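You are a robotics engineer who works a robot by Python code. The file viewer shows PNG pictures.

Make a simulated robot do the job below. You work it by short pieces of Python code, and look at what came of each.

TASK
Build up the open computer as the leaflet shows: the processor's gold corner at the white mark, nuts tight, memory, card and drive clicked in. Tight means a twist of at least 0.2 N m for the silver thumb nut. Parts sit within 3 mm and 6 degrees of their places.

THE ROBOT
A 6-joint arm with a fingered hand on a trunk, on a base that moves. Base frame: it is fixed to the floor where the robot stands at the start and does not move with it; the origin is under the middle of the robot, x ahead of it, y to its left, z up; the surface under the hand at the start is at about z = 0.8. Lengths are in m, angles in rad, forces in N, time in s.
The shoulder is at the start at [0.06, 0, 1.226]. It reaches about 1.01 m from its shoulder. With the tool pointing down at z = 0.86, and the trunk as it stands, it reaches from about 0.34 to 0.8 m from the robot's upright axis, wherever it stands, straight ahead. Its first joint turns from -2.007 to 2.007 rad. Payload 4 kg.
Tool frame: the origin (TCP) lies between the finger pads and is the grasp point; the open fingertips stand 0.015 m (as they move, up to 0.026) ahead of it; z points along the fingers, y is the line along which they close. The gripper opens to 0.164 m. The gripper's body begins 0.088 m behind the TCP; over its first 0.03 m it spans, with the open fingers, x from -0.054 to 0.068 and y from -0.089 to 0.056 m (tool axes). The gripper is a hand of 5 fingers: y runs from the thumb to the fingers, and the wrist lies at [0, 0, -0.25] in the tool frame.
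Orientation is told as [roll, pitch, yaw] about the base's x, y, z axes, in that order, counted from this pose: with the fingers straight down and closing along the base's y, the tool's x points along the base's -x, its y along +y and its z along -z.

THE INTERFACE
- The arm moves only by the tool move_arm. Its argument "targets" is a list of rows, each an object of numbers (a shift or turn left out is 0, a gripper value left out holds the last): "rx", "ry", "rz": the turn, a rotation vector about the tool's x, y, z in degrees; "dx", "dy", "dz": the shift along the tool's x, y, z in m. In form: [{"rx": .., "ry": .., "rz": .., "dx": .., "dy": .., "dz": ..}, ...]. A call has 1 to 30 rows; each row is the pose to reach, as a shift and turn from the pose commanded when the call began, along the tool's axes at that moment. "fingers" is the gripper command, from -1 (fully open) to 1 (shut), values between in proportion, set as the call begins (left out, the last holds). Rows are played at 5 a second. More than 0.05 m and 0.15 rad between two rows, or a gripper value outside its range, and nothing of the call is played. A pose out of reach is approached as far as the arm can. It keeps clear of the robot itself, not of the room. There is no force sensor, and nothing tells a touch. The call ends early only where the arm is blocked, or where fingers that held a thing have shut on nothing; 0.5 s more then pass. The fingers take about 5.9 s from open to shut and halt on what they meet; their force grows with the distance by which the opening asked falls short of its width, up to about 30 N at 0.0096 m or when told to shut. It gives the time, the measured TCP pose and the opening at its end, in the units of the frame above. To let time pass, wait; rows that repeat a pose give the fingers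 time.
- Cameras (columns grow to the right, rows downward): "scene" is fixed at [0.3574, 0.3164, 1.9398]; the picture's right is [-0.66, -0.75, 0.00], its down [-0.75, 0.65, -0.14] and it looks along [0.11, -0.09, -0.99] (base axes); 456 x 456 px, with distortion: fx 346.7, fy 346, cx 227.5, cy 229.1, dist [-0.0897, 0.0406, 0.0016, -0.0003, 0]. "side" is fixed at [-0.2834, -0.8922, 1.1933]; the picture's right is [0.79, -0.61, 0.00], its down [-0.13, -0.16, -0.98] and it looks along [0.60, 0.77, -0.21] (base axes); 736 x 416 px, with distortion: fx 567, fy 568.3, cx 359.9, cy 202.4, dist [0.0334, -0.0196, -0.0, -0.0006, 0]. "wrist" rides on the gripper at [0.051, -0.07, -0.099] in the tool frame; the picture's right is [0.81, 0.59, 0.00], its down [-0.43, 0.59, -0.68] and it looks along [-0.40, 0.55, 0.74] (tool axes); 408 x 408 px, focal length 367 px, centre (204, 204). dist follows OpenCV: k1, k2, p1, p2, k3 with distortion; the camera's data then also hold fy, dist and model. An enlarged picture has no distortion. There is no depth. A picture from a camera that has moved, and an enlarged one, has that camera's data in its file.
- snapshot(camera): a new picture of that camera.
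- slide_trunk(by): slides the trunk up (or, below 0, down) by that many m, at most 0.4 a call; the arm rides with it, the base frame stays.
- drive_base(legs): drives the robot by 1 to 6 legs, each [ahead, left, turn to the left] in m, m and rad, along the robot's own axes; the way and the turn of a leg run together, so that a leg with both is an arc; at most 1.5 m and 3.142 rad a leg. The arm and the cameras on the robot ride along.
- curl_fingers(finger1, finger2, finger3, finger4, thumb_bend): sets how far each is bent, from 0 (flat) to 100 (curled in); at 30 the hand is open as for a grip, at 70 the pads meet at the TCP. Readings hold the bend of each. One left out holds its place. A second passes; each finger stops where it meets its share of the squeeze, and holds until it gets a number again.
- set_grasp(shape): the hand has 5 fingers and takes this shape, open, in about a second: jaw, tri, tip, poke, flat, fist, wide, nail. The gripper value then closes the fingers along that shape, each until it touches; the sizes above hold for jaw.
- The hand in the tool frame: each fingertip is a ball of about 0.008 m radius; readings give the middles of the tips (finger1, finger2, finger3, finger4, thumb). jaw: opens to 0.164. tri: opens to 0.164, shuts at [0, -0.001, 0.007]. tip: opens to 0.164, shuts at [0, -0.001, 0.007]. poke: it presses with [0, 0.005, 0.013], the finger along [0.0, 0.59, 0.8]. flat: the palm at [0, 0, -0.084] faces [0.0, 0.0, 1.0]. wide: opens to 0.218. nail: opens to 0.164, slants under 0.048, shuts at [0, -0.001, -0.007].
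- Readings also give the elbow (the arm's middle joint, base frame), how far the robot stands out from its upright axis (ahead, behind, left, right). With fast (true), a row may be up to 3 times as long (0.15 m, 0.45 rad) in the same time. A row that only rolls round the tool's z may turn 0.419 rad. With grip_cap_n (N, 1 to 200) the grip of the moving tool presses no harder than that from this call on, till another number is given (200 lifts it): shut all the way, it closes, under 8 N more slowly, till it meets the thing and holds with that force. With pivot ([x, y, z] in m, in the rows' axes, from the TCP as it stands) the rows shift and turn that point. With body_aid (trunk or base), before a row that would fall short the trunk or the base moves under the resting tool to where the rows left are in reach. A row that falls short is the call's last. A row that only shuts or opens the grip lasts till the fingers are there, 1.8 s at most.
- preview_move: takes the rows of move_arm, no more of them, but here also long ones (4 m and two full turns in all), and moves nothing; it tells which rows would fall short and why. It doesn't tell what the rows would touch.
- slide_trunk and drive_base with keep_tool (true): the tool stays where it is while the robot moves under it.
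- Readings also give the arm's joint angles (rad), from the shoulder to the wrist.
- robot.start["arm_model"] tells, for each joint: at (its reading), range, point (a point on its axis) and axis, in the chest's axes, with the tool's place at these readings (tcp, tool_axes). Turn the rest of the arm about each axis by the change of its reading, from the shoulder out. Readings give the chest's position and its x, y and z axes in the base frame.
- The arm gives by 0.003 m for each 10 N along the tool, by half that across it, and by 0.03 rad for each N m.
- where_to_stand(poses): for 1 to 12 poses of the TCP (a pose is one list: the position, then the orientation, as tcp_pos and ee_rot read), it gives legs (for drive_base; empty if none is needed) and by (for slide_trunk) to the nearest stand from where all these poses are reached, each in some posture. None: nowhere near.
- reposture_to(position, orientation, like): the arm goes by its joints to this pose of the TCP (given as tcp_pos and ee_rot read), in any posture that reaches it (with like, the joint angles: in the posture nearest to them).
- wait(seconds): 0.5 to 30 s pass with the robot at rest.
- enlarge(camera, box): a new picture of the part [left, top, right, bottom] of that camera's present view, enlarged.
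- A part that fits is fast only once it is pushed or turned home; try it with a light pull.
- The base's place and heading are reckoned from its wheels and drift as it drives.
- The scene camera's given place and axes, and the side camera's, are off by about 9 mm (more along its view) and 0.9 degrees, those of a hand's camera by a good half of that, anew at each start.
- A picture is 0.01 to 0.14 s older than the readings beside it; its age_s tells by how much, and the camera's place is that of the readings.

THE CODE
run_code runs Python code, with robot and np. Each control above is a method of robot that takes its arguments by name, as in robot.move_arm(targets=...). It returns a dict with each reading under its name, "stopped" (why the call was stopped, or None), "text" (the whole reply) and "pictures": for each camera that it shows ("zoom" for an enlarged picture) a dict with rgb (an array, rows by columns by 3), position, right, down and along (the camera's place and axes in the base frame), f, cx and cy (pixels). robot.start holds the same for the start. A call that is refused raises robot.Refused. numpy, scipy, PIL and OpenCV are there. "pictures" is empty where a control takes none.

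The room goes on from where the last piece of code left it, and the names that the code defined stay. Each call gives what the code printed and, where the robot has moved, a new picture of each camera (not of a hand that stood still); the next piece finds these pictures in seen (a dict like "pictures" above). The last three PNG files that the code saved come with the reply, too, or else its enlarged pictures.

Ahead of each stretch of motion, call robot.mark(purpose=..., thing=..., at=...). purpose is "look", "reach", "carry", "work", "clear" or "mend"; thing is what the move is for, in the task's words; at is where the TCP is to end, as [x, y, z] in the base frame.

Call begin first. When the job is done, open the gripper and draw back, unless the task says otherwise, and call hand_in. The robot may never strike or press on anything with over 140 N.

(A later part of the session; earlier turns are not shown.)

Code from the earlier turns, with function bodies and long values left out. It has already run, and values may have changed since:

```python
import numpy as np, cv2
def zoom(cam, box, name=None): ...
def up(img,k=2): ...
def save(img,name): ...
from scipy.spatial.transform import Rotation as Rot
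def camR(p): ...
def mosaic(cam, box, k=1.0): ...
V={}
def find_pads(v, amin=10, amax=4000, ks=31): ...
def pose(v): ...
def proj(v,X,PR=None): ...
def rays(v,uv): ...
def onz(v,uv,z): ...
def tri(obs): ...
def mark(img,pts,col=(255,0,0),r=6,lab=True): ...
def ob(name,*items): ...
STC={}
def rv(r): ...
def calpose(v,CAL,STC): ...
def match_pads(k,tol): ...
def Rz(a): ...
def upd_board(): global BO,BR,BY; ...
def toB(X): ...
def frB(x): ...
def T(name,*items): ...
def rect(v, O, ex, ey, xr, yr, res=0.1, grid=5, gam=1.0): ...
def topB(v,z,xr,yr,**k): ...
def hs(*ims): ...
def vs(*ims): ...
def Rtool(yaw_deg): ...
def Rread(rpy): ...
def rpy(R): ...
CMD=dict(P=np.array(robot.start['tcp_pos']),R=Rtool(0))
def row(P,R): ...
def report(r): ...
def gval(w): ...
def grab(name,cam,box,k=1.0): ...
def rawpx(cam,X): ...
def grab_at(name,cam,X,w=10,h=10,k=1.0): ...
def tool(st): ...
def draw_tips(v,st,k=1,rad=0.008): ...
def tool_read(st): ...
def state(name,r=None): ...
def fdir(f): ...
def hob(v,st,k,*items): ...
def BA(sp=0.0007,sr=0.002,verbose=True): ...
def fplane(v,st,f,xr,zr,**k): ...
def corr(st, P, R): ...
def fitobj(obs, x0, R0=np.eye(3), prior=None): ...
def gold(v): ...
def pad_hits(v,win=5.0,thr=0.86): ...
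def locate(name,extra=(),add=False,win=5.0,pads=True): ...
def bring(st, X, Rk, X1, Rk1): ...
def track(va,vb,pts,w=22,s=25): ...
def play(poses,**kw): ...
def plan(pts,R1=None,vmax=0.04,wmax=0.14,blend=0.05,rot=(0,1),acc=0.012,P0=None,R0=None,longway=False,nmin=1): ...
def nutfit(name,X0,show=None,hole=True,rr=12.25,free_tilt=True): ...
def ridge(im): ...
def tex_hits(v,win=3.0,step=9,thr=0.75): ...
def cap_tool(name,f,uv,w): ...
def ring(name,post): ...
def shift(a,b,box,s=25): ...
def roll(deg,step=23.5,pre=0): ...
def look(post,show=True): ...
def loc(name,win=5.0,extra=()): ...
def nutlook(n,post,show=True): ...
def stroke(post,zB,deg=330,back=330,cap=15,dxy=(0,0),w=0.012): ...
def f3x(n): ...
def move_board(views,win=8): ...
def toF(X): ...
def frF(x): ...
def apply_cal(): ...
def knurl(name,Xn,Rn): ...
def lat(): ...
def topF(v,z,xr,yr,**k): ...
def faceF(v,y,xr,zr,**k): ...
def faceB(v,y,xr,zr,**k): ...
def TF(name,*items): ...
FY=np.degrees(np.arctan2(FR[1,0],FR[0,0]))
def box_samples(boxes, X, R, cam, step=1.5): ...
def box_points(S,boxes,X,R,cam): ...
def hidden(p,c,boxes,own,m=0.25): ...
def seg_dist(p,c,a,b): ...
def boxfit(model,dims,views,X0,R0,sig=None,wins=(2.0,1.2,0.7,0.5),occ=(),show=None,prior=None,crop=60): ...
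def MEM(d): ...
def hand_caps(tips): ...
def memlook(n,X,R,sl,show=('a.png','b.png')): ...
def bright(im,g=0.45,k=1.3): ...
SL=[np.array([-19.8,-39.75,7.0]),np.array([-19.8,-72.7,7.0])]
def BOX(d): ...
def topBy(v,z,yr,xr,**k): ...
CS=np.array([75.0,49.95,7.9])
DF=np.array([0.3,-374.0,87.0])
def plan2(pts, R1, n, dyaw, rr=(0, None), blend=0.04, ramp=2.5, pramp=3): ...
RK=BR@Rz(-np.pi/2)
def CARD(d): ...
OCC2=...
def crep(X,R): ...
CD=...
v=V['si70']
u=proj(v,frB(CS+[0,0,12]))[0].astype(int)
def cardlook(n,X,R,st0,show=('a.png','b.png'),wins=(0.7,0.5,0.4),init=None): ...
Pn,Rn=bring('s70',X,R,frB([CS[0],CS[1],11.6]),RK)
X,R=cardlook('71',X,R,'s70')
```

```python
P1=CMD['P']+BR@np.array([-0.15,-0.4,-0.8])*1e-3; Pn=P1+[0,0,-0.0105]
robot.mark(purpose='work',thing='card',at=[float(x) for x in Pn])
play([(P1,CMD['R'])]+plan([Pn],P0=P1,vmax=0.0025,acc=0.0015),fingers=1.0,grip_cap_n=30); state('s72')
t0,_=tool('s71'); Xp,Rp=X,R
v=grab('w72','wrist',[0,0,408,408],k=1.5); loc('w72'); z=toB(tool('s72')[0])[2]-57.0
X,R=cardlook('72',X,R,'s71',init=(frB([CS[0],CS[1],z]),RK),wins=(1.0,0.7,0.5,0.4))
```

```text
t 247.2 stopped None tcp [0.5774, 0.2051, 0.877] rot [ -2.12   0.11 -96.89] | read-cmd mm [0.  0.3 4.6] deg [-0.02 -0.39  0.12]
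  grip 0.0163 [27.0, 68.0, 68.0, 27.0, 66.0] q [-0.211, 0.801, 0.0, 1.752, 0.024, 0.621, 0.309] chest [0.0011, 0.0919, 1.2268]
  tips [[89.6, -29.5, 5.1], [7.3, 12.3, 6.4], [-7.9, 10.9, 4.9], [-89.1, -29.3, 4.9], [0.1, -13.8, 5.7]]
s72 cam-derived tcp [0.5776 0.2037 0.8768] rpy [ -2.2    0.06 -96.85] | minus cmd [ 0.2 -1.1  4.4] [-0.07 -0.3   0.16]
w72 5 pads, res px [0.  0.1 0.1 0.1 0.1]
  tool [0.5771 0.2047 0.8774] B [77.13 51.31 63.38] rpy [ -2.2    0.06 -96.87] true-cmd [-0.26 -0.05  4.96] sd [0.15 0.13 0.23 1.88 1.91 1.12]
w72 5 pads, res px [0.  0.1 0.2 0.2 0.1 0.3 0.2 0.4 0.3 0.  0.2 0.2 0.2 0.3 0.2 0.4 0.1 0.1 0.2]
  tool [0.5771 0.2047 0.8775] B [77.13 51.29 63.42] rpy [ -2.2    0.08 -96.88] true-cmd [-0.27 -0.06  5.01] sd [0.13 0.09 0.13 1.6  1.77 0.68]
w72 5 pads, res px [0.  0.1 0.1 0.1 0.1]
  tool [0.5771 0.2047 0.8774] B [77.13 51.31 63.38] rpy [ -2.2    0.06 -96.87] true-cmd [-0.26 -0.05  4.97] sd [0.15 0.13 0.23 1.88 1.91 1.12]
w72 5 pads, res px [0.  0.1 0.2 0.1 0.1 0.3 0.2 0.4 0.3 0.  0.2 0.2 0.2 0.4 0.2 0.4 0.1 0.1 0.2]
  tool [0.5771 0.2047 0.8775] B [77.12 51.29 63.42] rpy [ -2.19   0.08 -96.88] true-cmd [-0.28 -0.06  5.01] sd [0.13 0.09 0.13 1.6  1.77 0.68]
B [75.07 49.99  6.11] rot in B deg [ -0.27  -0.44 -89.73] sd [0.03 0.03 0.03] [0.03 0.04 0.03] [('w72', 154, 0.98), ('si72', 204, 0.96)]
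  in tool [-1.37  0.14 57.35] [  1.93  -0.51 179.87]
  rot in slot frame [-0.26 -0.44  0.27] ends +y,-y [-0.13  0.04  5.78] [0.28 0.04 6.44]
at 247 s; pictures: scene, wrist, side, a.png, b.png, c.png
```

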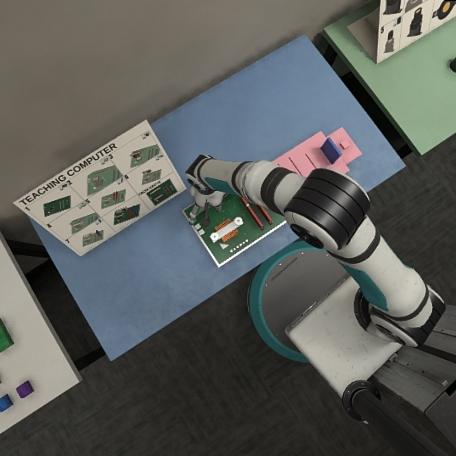

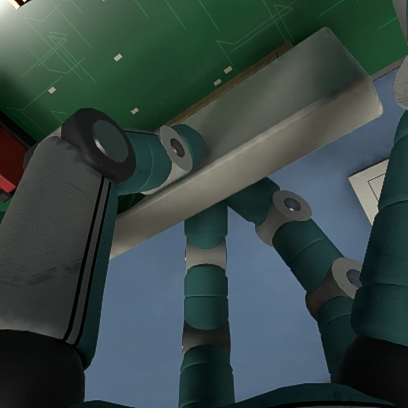

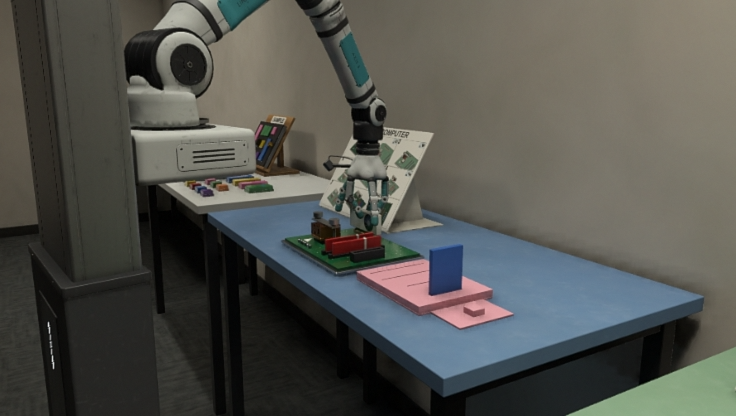

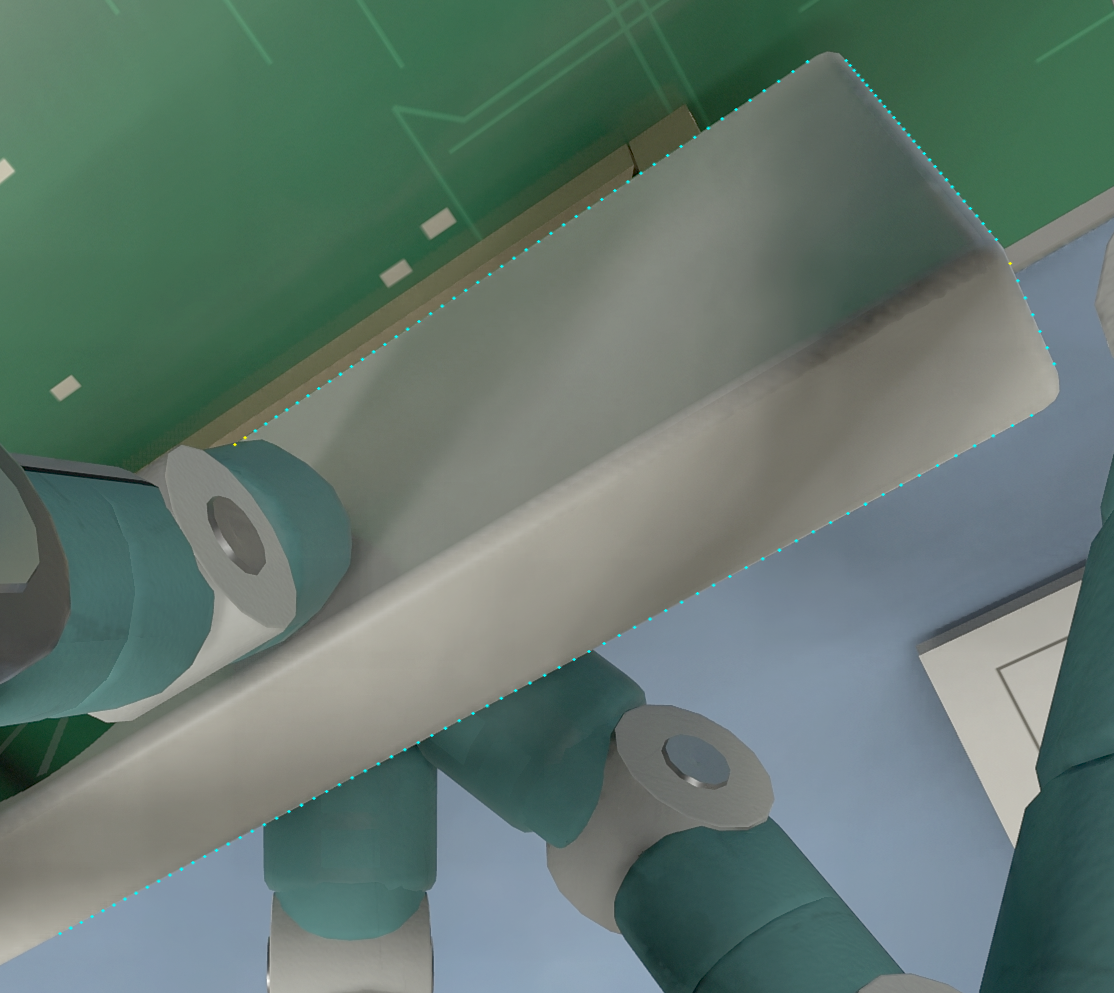

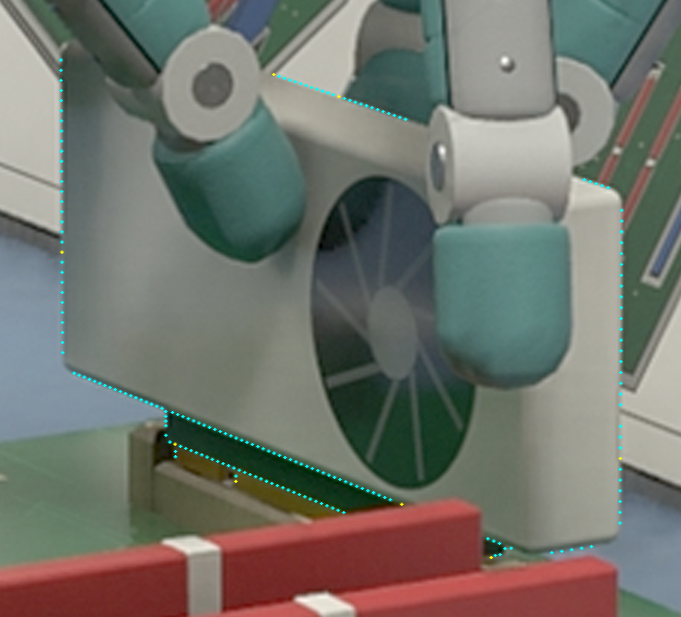

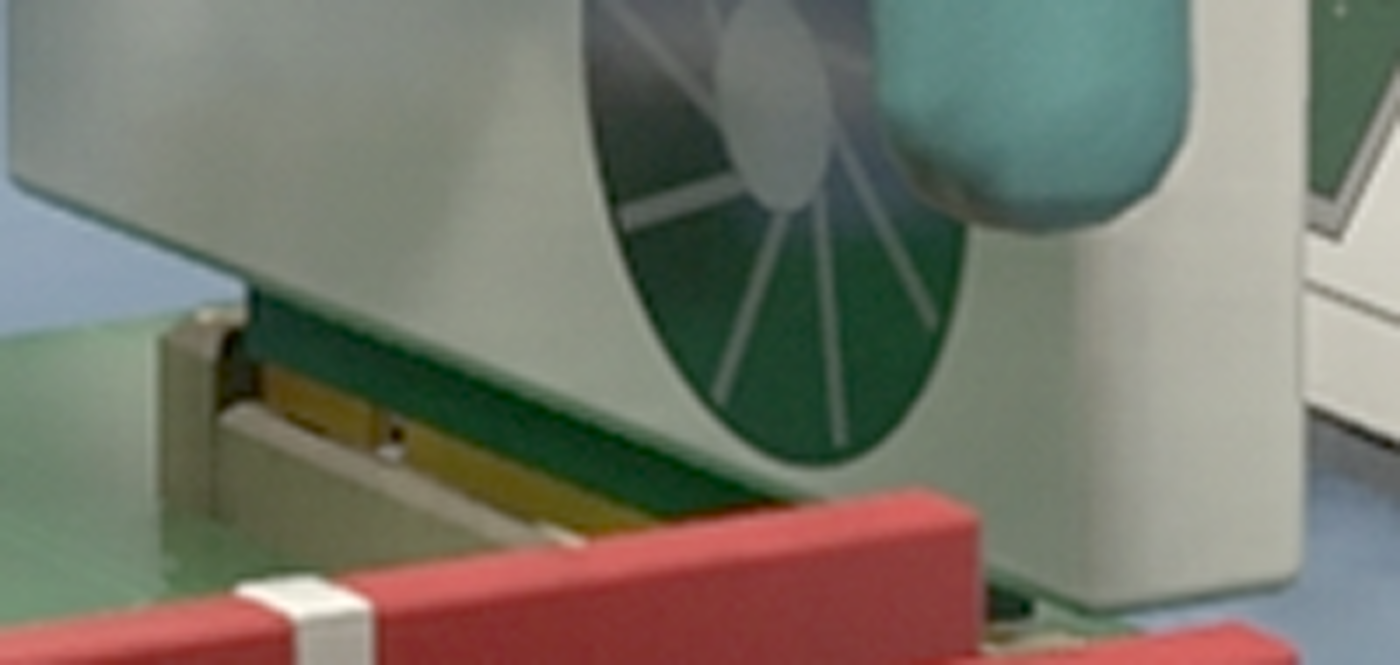

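```python
Pn=CMD['P']+BR@np.array([-0.4,-0.3,-10.4])*1e-3
robot.mark(purpose='work',thing='card',at=[float(x) for x in Pn])
play(plan([Pn],vmax=0.0025,acc=0.002)); state('s73')
v=grab('w73','wrist',[0,0,408,408],k=1.5); loc('w73'); z=toB(tool('s73')[0])[2]-56.3
X,R=cardlook('73',X,R,'s72',init=(frB([CS[0],CS[1],z]),RK),wins=(1.0,0.7,0.5,0.4))
```

```text
t 248.6 stopped None tcp [0.5784, 0.2039, 0.8724] rot [ -2.69  -0.06 -96.77] | read-cmd mm [ 1.5 -0.6 10.4] deg [-0.13  0.2   0.23]
  grip 0.0175 [27.0, 68.0, 68.0, 27.0, 66.0] q [-0.209, 0.82, 0.0, 1.735, 0.026, 0.63, 0.305] chest [0.0006, 0.0909, 1.2261]
  tips [[89.6, -29.5, 5.1], [7.5, 12.3, 4.9], [-6.2, 11.9, 5.0], [-89.1, -29.3, 4.9], [0.1, -13.5, 5.0]]
s73 cam-derived tcp [0.5786 0.2039 0.8723] rpy [ -2.54   0.11 -96.81] | minus cmd [ 1.6 -0.7 10.2] [0.02 0.03 0.2 ]
w73 5 pads, res px [0.  0.2 0.1 0.1 0.2]
  tool [0.578  0.2042 0.8728] B [78.09 50.95 58.77] rpy [ -2.55   0.09 -96.79] true-cmd [ 1.07 -0.28 10.75] sd [0.14 0.13 0.23 1.89 1.92 1.11]
w73 5 pads, res px [0.  0.1 0.2 0.2 0.2 0.3 0.1 0.2 0.3 0.  0.2 0.2 0.2 0.5 0.1 0.4 0.1 0. ]
  tool [0.578  0.2043 0.8728] B [78.11 50.99 58.75] rpy [ -2.56   0.04 -96.81] true-cmd [ 1.1  -0.24 10.74] sd [0.12 0.09 0.14 1.72 1.79 0.72]
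w73 5 pads, res px [0.  0.2 0.1 0.1 0.3]
  tool [0.578  0.2042 0.8728] B [78.09 50.95 58.77] rpy [ -2.55   0.09 -96.79] true-cmd [ 1.07 -0.28 10.75] sd [0.14 0.13 0.23 1.89 1.92 1.11]
w73 5 pads, res px [0.1 0.1 0.2 0.2 0.1 0.3 0.1 0.2 0.3 0.  0.2 0.2 0.1 0.4 0.3 0.4 0.1 0.1]
  tool [0.578  0.2043 0.8728] B [78.12 50.99 58.75] rpy [ -2.57   0.04 -96.82] true-cmd [ 1.11 -0.24 10.74] sd [0.12 0.09 0.15 1.7  1.81 0.72]
B [75.04 50.01  2.38] rot in B deg [ -2.33  -0.02 -89.77] sd [0.03 0.03 0.04] [0.04 0.04 0.03] [('w73', 155, 0.99), ('si73', 172, 0.92)]
  in tool [-0.99 -0.56 56.45] [  0.24  -0.05 179.79]
  rot in slot frame [-2.33 -0.02  0.23] ends +y,-y [-0.14  0.06  2.37] [0.22 0.06 2.4 ]
at 249 s; pictures: scene, wrist, side, a.png, b.png, c.png
```

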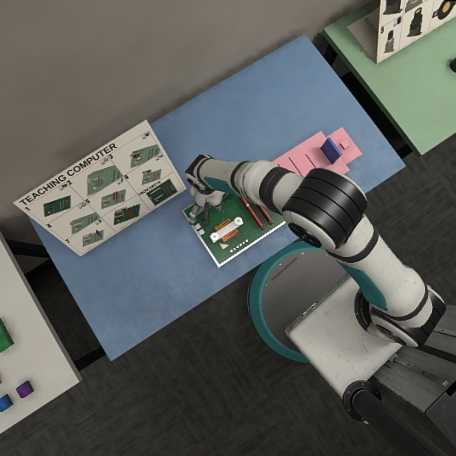

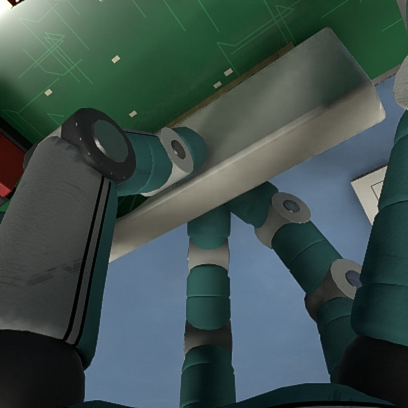

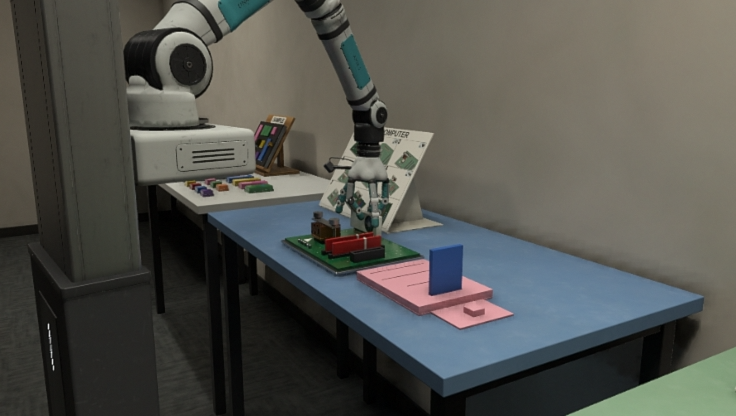

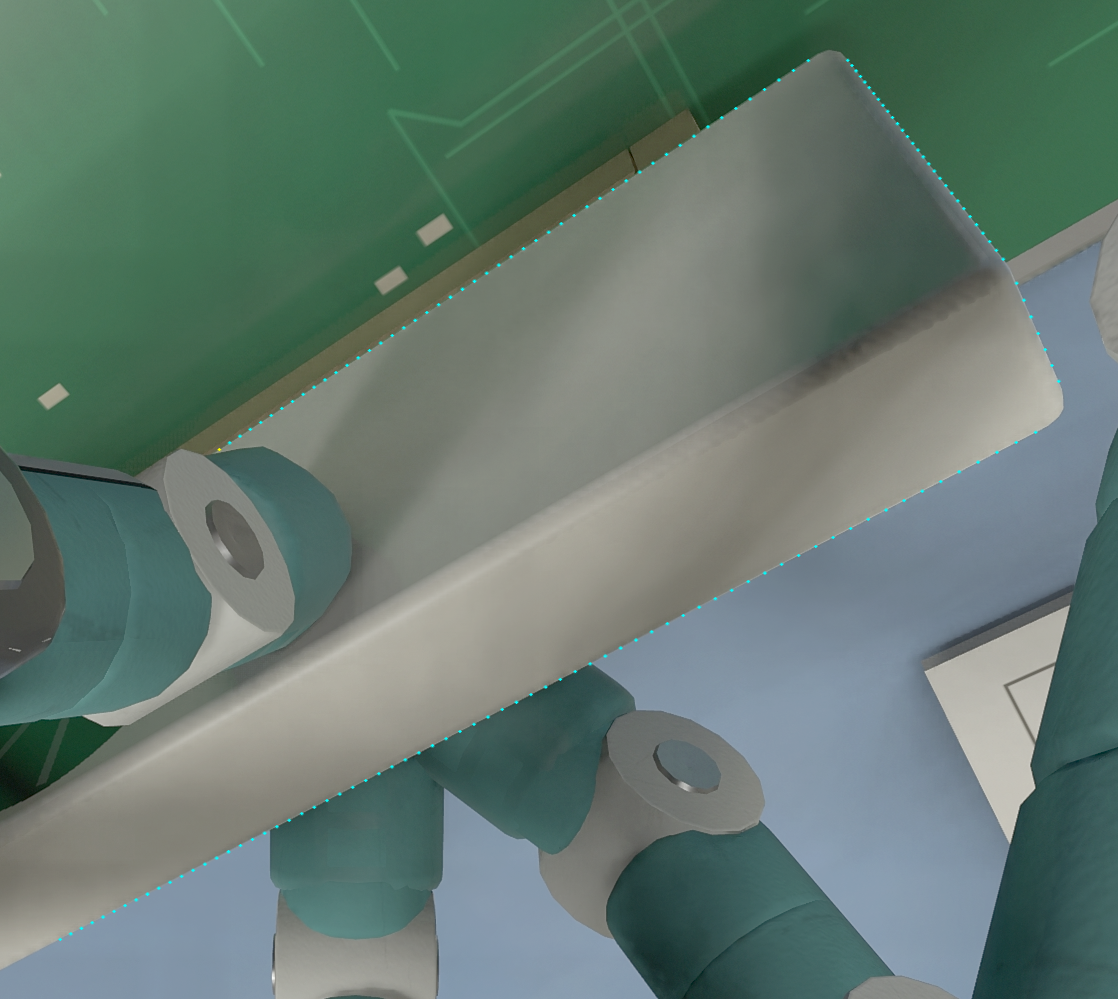

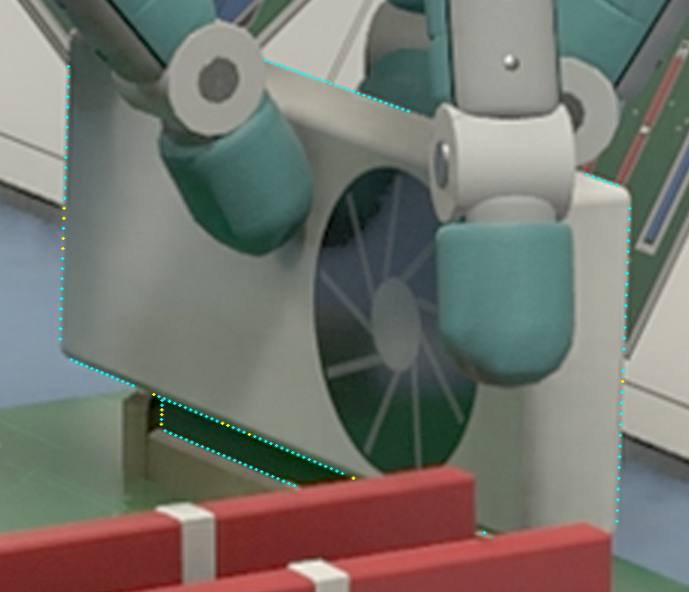

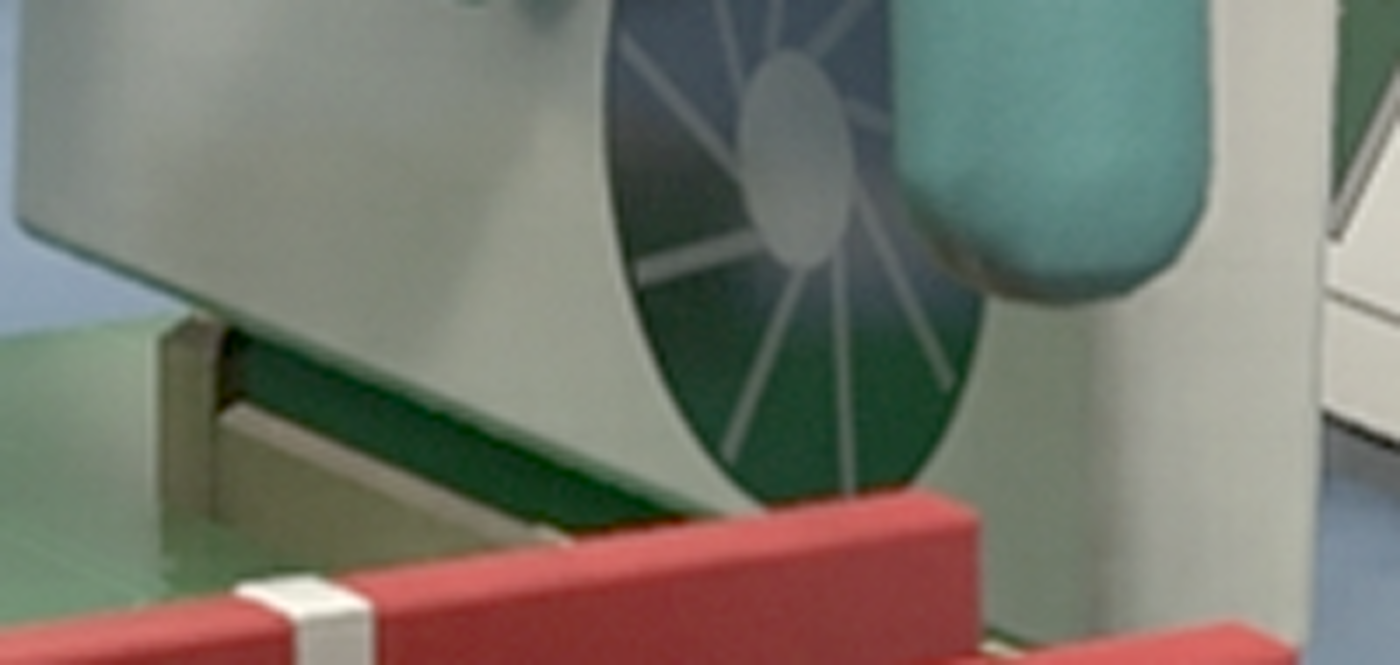

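```python
b=toB(CMD['P']); P1=frB([75.3,b[1],b[2]]); R1=Rtool(np.degrees(BY)-89.9); R1=rv(RK[:,0]*np.radians(-0.8))@R1; P2=frB([77.0,b[1],62.2])
robot.mark(purpose='work',thing='card',at=[float(x) for x in P2])
play(plan([P1],R1,vmax=0.001,acc=0.001)+[(P1,R1)]+plan([P2],R1,P0=P1,R0=R1,vmax=0.005,acc=0.003)); state('s74')
X,R=cardlook('74',X,R,'s73',init=(frB([CS[0],CS[1],2.35]),RK),wins=(1.0,0.7,0.5,0.4))
```

```text
t 250.2 stopped None tcp [0.5761, 0.2041, 0.8747] rot [ -0.92  -0.06 -97.17] | read-cmd mm [-0.8 -0.4 -1.5] deg [-0.04  0.12 -0.01]
  grip 0.017 [27.0, 68.0, 68.0, 27.0, 66.0] q [-0.216, 0.792, 0.0, 1.78, 0.009, 0.583, 0.333] chest [0.0018, 0.091, 1.2251]
  tips [[89.6, -29.5, 5.1], [7.0, 11.7, 5.8], [-6.2, 11.9, 5.0], [-89.1, -29.3, 4.9], [0.1, -13.5, 5.0]]
s74 cam-derived tcp [0.5767 0.2045 0.875 ] rpy [ -0.94  -0.11 -97.18] | minus cmd [-0.2 -0.1 -1.3] [-0.09  0.15 -0.01]
w74 5 pads, res px [0.  0.1 0.1 0.1 0.1]
  tool [0.5756 0.2044 0.8742] B [75.73 50.8  60.2 ] rpy [ -0.94  -0.11 -97.19] true-cmd [-1.3  -0.13 -2.  ] sd [0.14 0.13 0.22 1.86 1.9  1.13]
w74 5 pads, res px [0.  0.1 0.1 0.  0.1 0.2 0.1 0.2 0.3 0.  0.2 0.2 0.2 0.3 0.1 0.4 0.1 0.1]
  tool [0.5757 0.2044 0.8742] B [75.74 50.81 60.17] rpy [ -0.95  -0.13 -97.21] true-cmd [-1.28 -0.11 -2.03] sd [0.12 0.09 0.14 1.6  1.75 0.73]
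B [75.16 49.99  2.48] rot in B deg [  0.27  -0.02 -89.79] sd [0.03 0.03 0.03] [0.04 0.04 0.03] [('w74', 155, 0.99), ('si74', 170, 0.97)]
  in tool [-0.69  0.38 57.69] [   1.22    0.11 -179.84]
  rot in slot frame [ 0.27 -0.02  0.21] ends +y,-y [0.01 0.04 2.47] [0.32 0.04 2.5 ]
at 250 s; pictures: scene, wrist, side, a.png, b.png, c.png
```

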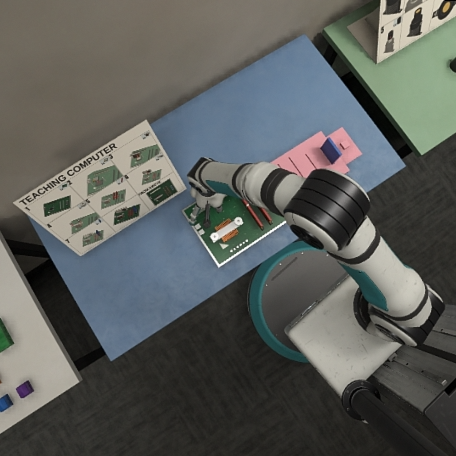

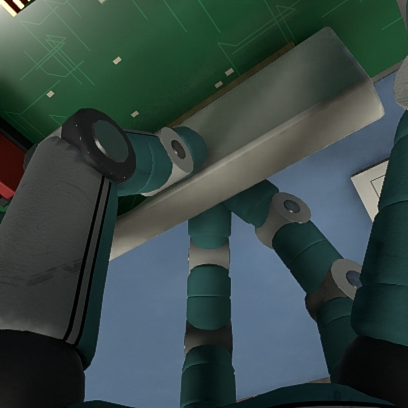

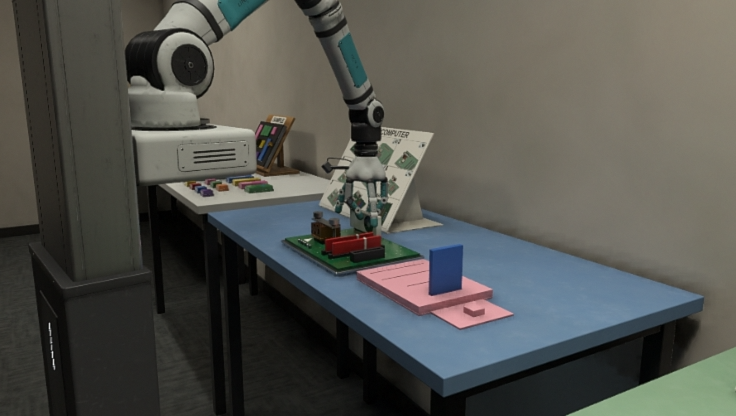

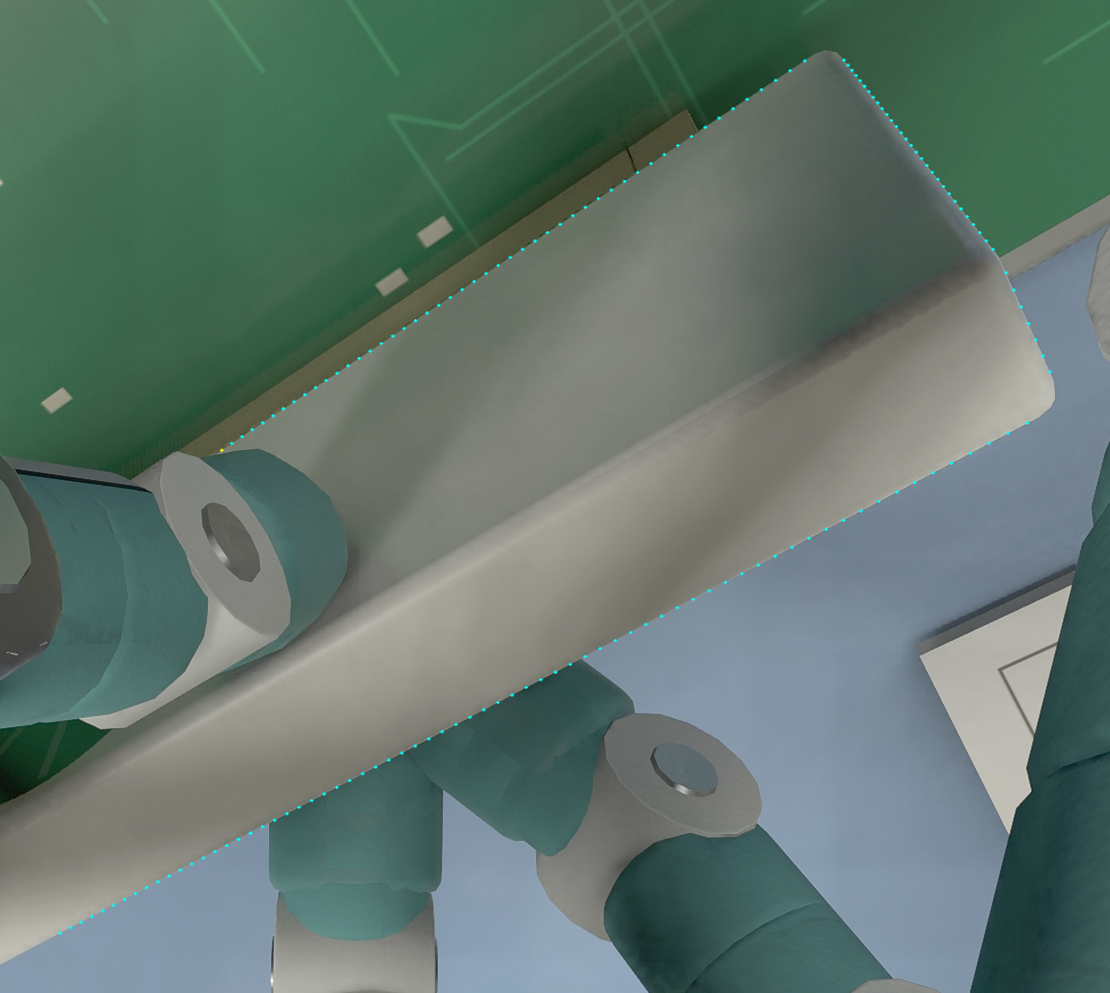

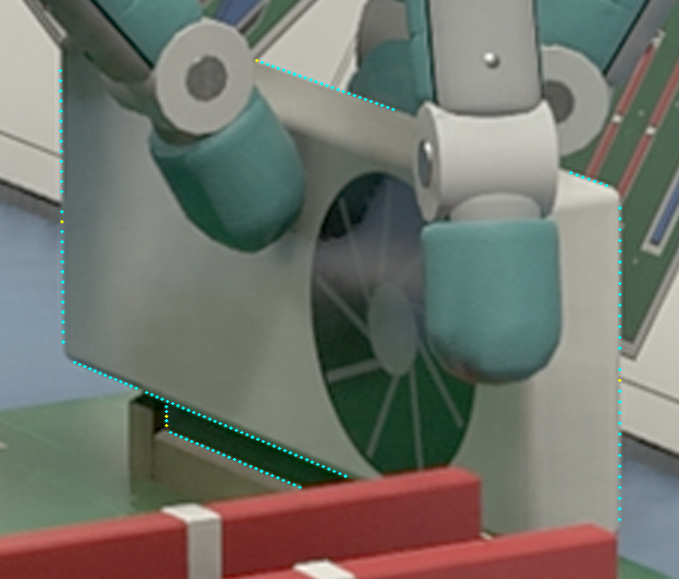

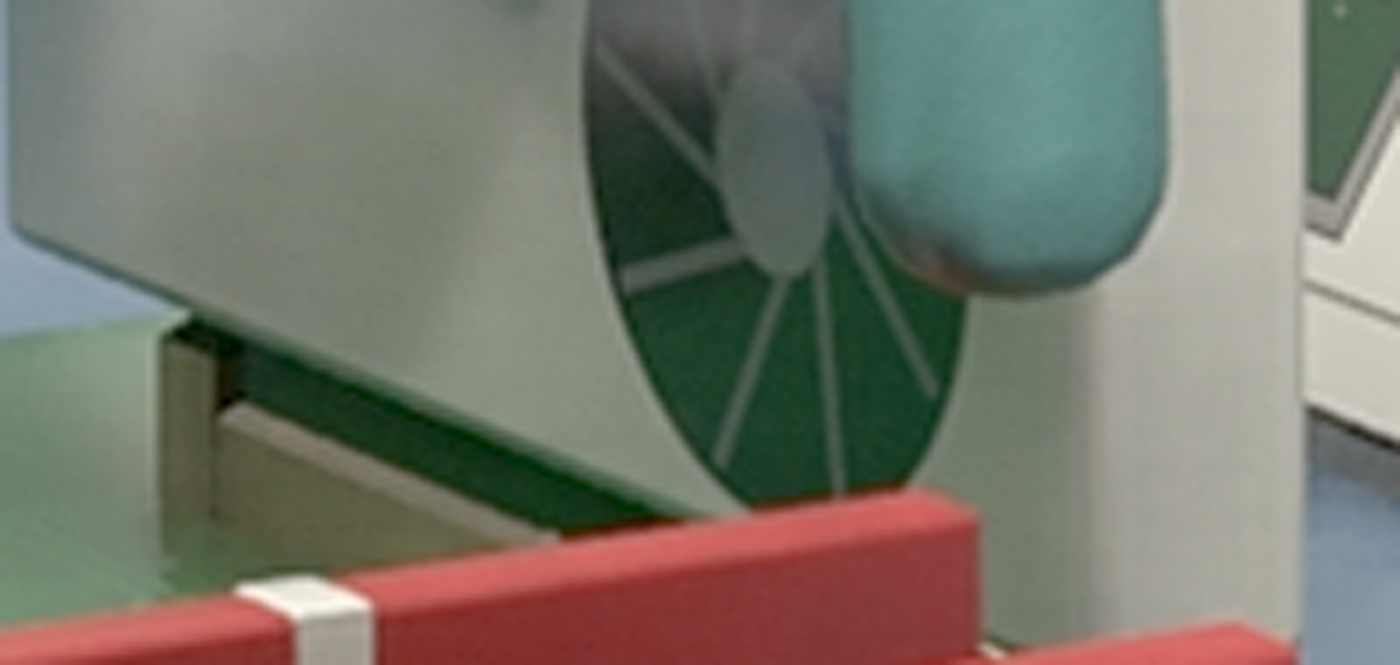

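```python
U=frB([76.8,50.8,125]); H=frF(DF+[0.5,-1.0,24])
robot.mark(purpose='clear',thing='card',at=[float(x) for x in U])
play([(CMD['P'],CMD['R'])],fingers=gval(0.025))
robot.mark(purpose='reach',thing='drive',at=[float(x) for x in frF(DF+[0.5,-1,-3])])
pl=plan2([U,frF([0.8,-375,125]),H],Rtool(FY+180),20,-90,rr=(3,19),blend=0.035,pramp=4)
print(np.round([np.r_[toB(p),rpy(R)[2]] for p,R in pl]))
play(pl); state('s75')
v=grab('w75','wrist',[0,0,408,408],k=1.5); STC.setdefault('s75',np.zeros(6)); save(bright(v['rgb'],0.6,1),'a.png')
save(topF(v,87,(-50,50),(-390,-350),res=0.08,grid=5),'b.png'); print(toF(tool('s75')[0]))
grab('sc75','scene',[175,160,300,272]); v=grab('si75','side',[278,205,401,275]); move_board(['sc75','si75']); apply_cal(); print(BO,np.degrees(BY))
save(up(V['sc75']['rgb'],1.6),'c.png')
```

```text
t 251.7 stopped None tcp [0.5757, 0.2029, 0.877] rot [ -1.03  -0.06 -97.17] | read-cmd mm [-1.2 -1.6  0.8] deg [-0.03  0.24 -0.01]
  grip 0.0255 [16.0, 64.0, 65.0, 13.0, 63.0] q [-0.215, 0.791, 0.0, 1.778, 0.007, 0.586, 0.333] chest [0.0013, 0.0908, 1.2254]
  tips [[102.2, -33.6, -1.5], [10.5, 16.2, 5.9], [-10.2, 15.9, 4.9], [-104.7, -33.6, -5.1], [0.5, -19.7, 6.1]]
max step 0.030478276773131682 rad 0.1162585860551117
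[[  77.   51.   66.  -97.]
 [  77.   51.   77.  -97.]
 [  77.   51.   96.  -97.]
 [  75.   39.  119.  -98.]
 [  69.   10.  125. -102.]
 [  64.  -20.  125. -109.]
 [  58.  -49.  125. -116.]
 [  53.  -79.  125. -122.]
 [  47. -109.  125. -129.]
 [  41. -139.  125. -136.]
 [  36. -169.  125. -142.]
 [  30. -199.  125. -149.]
 [  25. -229.  125. -156.]
 [  19. -259.  125. -162.]
 [  13. -289.  125. -169.]
 [   8. -319.  125. -176.]
 [   3. -345.  125.  178.]
 [  -0. -364.  123.  174.]
 [  -2. -370.  115.  172.]
 [  -2. -370.  111.  172.]]
t 256.8 stopped None tcp [0.4445, -0.2048, 0.9281] rot [  0.17  -0.4  172.17] | read-cmd mm [-1.2 -1.5  3.1] deg [-0.12  0.42 -0.08]
  grip 0.025 [0.0, 64.0, 64.0, 0.0, 64.0] q [0.648, 0.597, 0.0, 1.969, -0.012, 0.578, 1.068] chest [0.0032, 0.0888, 1.2257]
  tips [[112.1, -34.8, -9.9], [11.6, 15.7, 6.6], [-12.0, 15.8, 5.9], [-113.3, -37.2, -10.7], [0.2, -20.9, 7.2]]
s75 cam-derived tcp [ 0.4432 -0.2049  0.9257] rpy [  0.26  -0.41 172.14] | minus cmd [-2.5 -1.6  0.7] [-0.2   0.44 -0.11]
[  -1.4773 -376.9247  111.6559]
32 shift mm [-0.0209  0.0105] deg -0.006993648211147883 med res 0.048033489829435894
39 shift mm [ 0.0152 -0.0048] deg 0.010376629350135823 med res 0.041243277215443186
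[0.4941 0.1636 0.814 ] -7.257736870842035
at 257 s; pictures: scene, wrist, side, a.png, b.png, c.png
```

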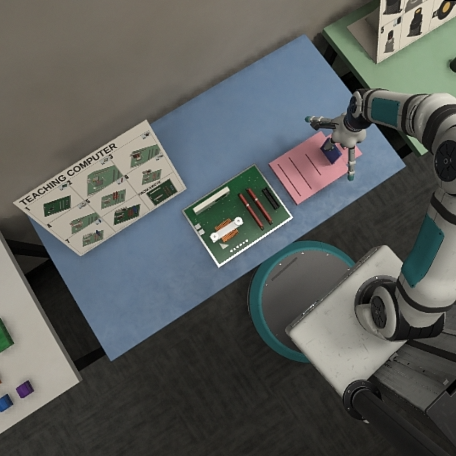

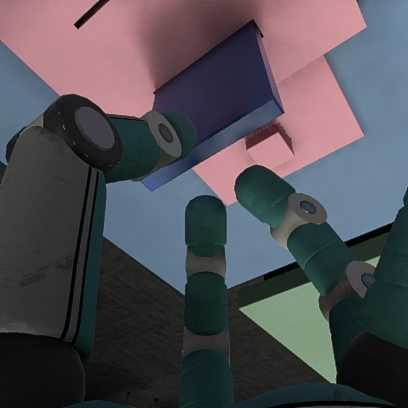

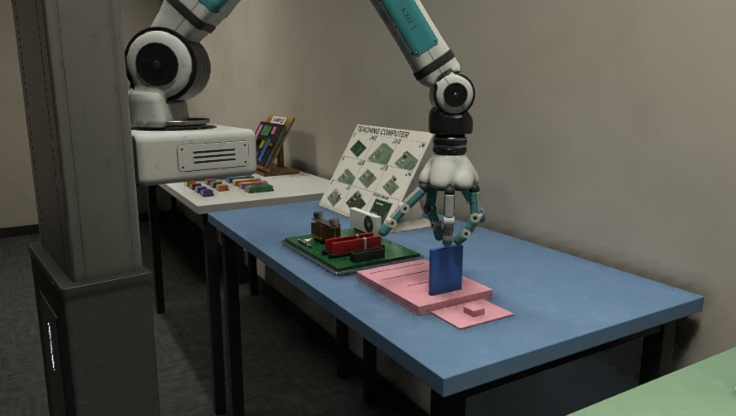

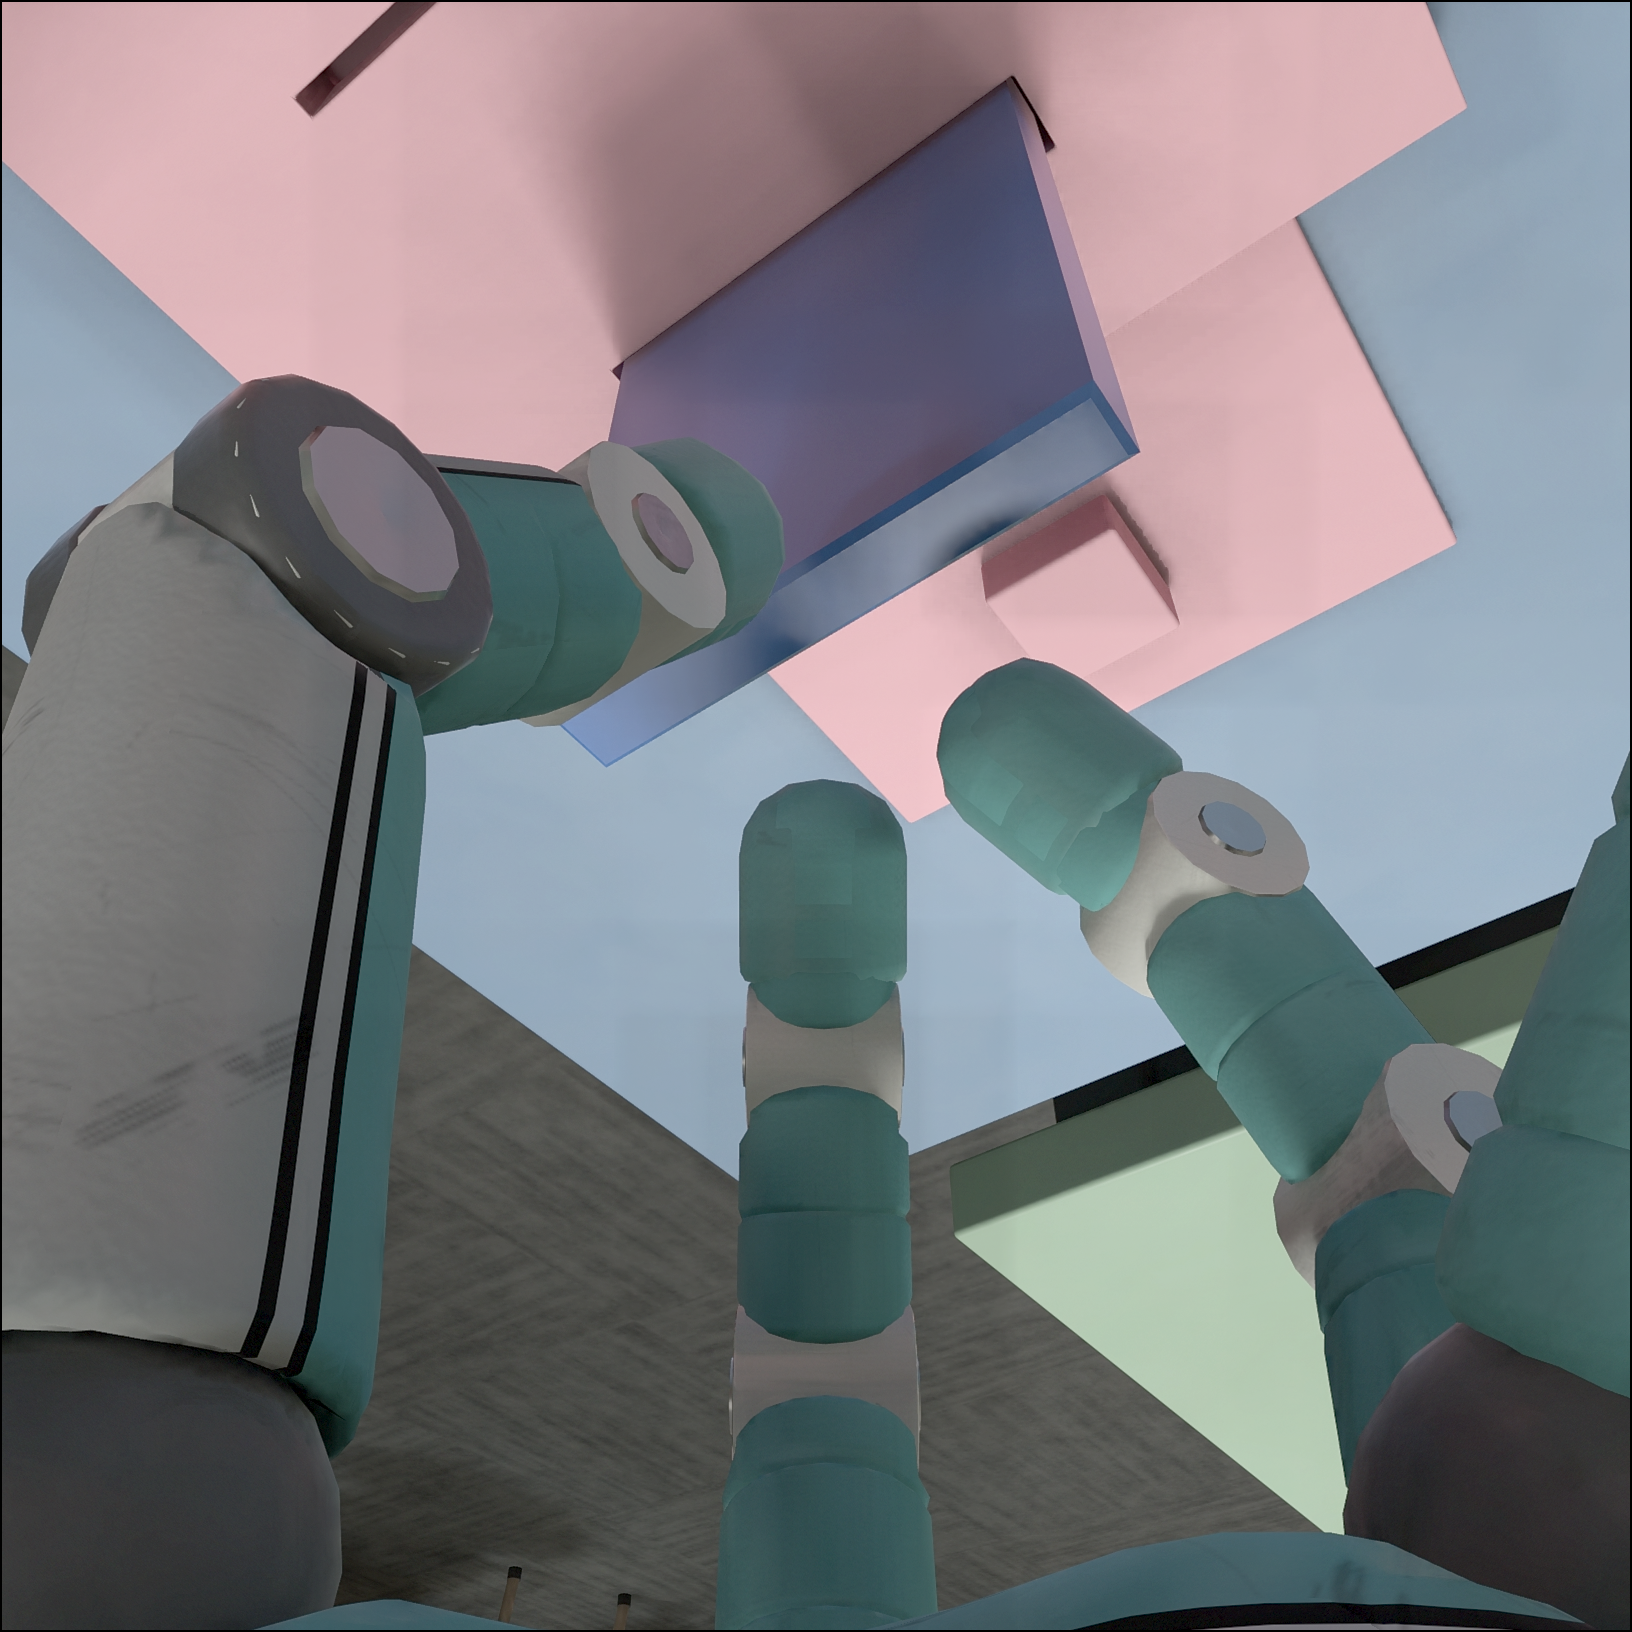

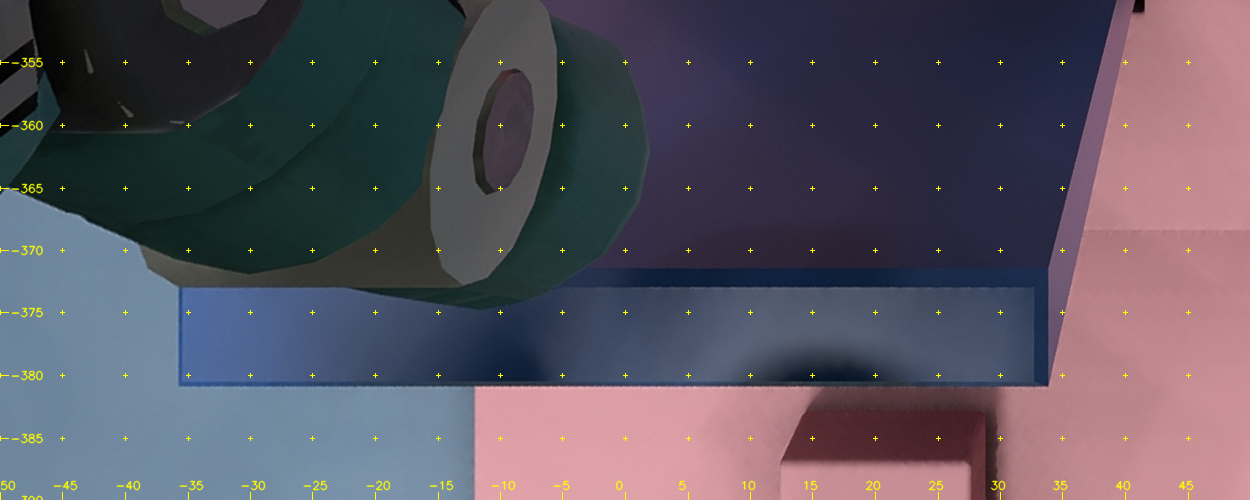

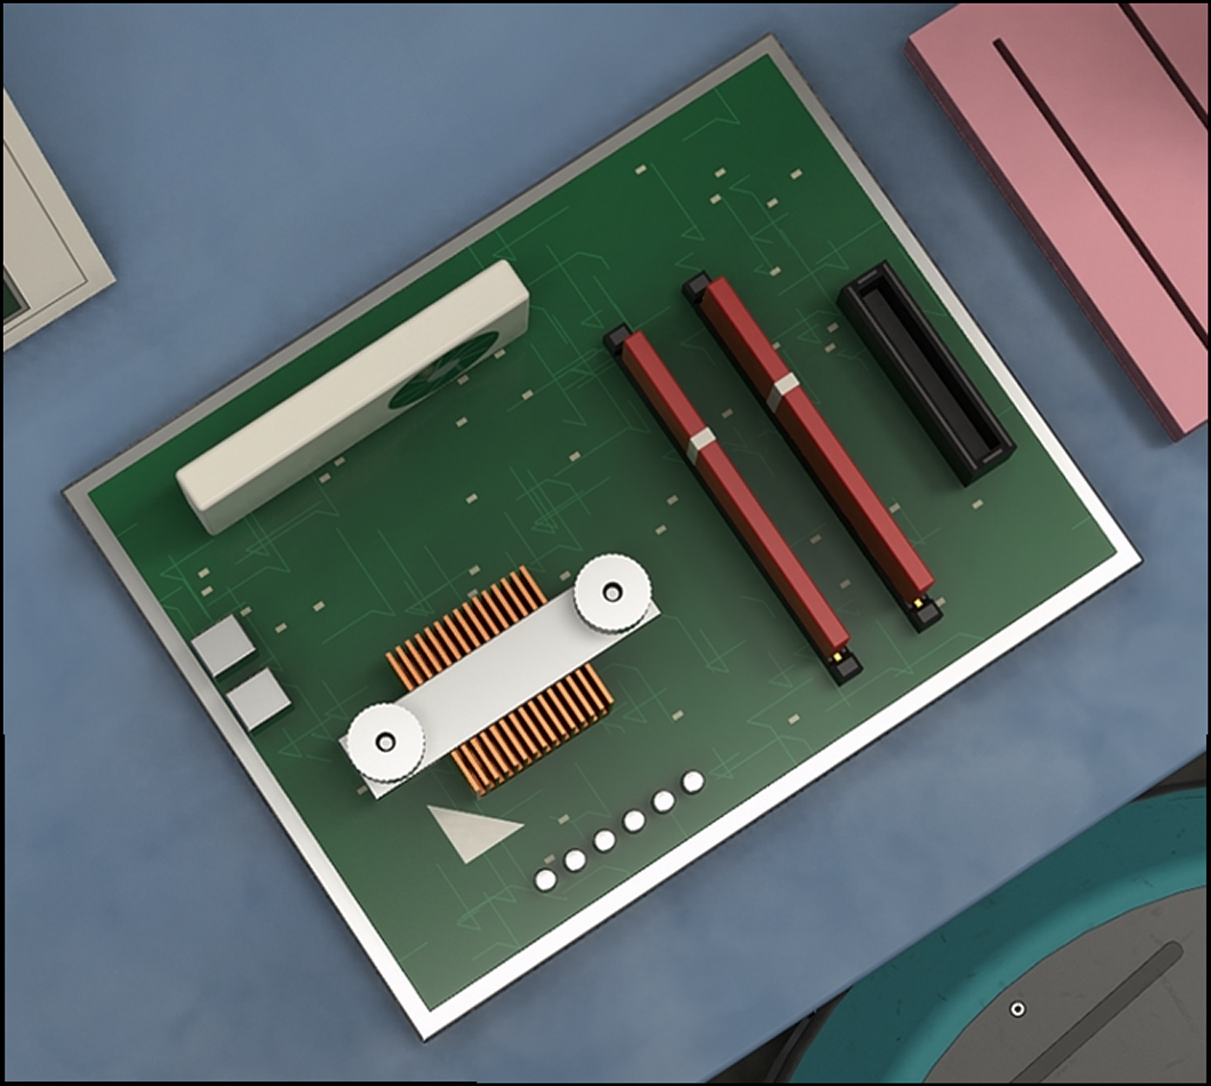

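```python
G=frF(DF+[1.0,-1.2,-5])
play(plan([G],vmax=0.012,acc=0.005))
play([(CMD['P'],CMD['R'])],fingers=1.0,grip_cap_n=26); state('s76')
v=grab('w76','wrist',[0,0,408,408],k=1.5); STC.setdefault('s76',np.zeros(6))
v=grab_at('si76','side',frF([0,-374,50])); save(up((255*(v['rgb']/255.)**0.6).astype(np.uint8),2),'b.png')
save(topF(V['w76'],87.5,(-50,50),(-390,-335),res=0.08,grid=5),'a.png'); print(toF(tool('s76')[0]))
```

```text
t 258.1 stopped None tcp [0.4447, -0.2041, 0.8967] rot [  0.17  -0.4  172.17] | read-cmd mm [-1.5 -0.5  0.7] deg [-0.12  0.42 -0.08]
  grip 0.025 [0.0, 64.0, 64.0, 0.0, 64.0] q [0.648, 0.665, 0.0, 1.955, -0.012, 0.524, 1.07] chest [0.0033, 0.0888, 1.2257]
  tips [[112.1, -34.8, -9.9], [11.6, 15.7, 6.6], [-12.0, 15.8, 5.9], [-113.3, -37.2, -10.7], [0.2, -20.9, 7.2]]
t 259.8 stopped None tcp [0.4445, -0.204, 0.8964] rot [  0.17  -0.4  172.17] | read-cmd mm [-1.7 -0.4  0.4] deg [-0.12  0.42 -0.08]
  grip 0.0078 [16.0, 69.0, 69.0, 16.0, 68.0] q [0.648, 0.665, 0.0, 1.957, -0.012, 0.524, 1.07] chest [0.0033, 0.0888, 1.2257]
  tips [[100.7, -32.8, -1.6], [6.0, 9.8, 6.3], [-5.9, 10.3, 6.4], [-102.2, -32.8, -1.8], [-0.6, -9.6, 5.6]]
s76 cam-derived tcp [ 0.4443 -0.2026  0.8974] rpy [  0.16  -0.35 172.23] | minus cmd [-1.9  1.   1.4] [-0.11  0.37 -0.02]
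[  -0.6949 -374.4311   83.3835]
at 260 s; pictures: scene, wrist, side, b.png, a.png
```

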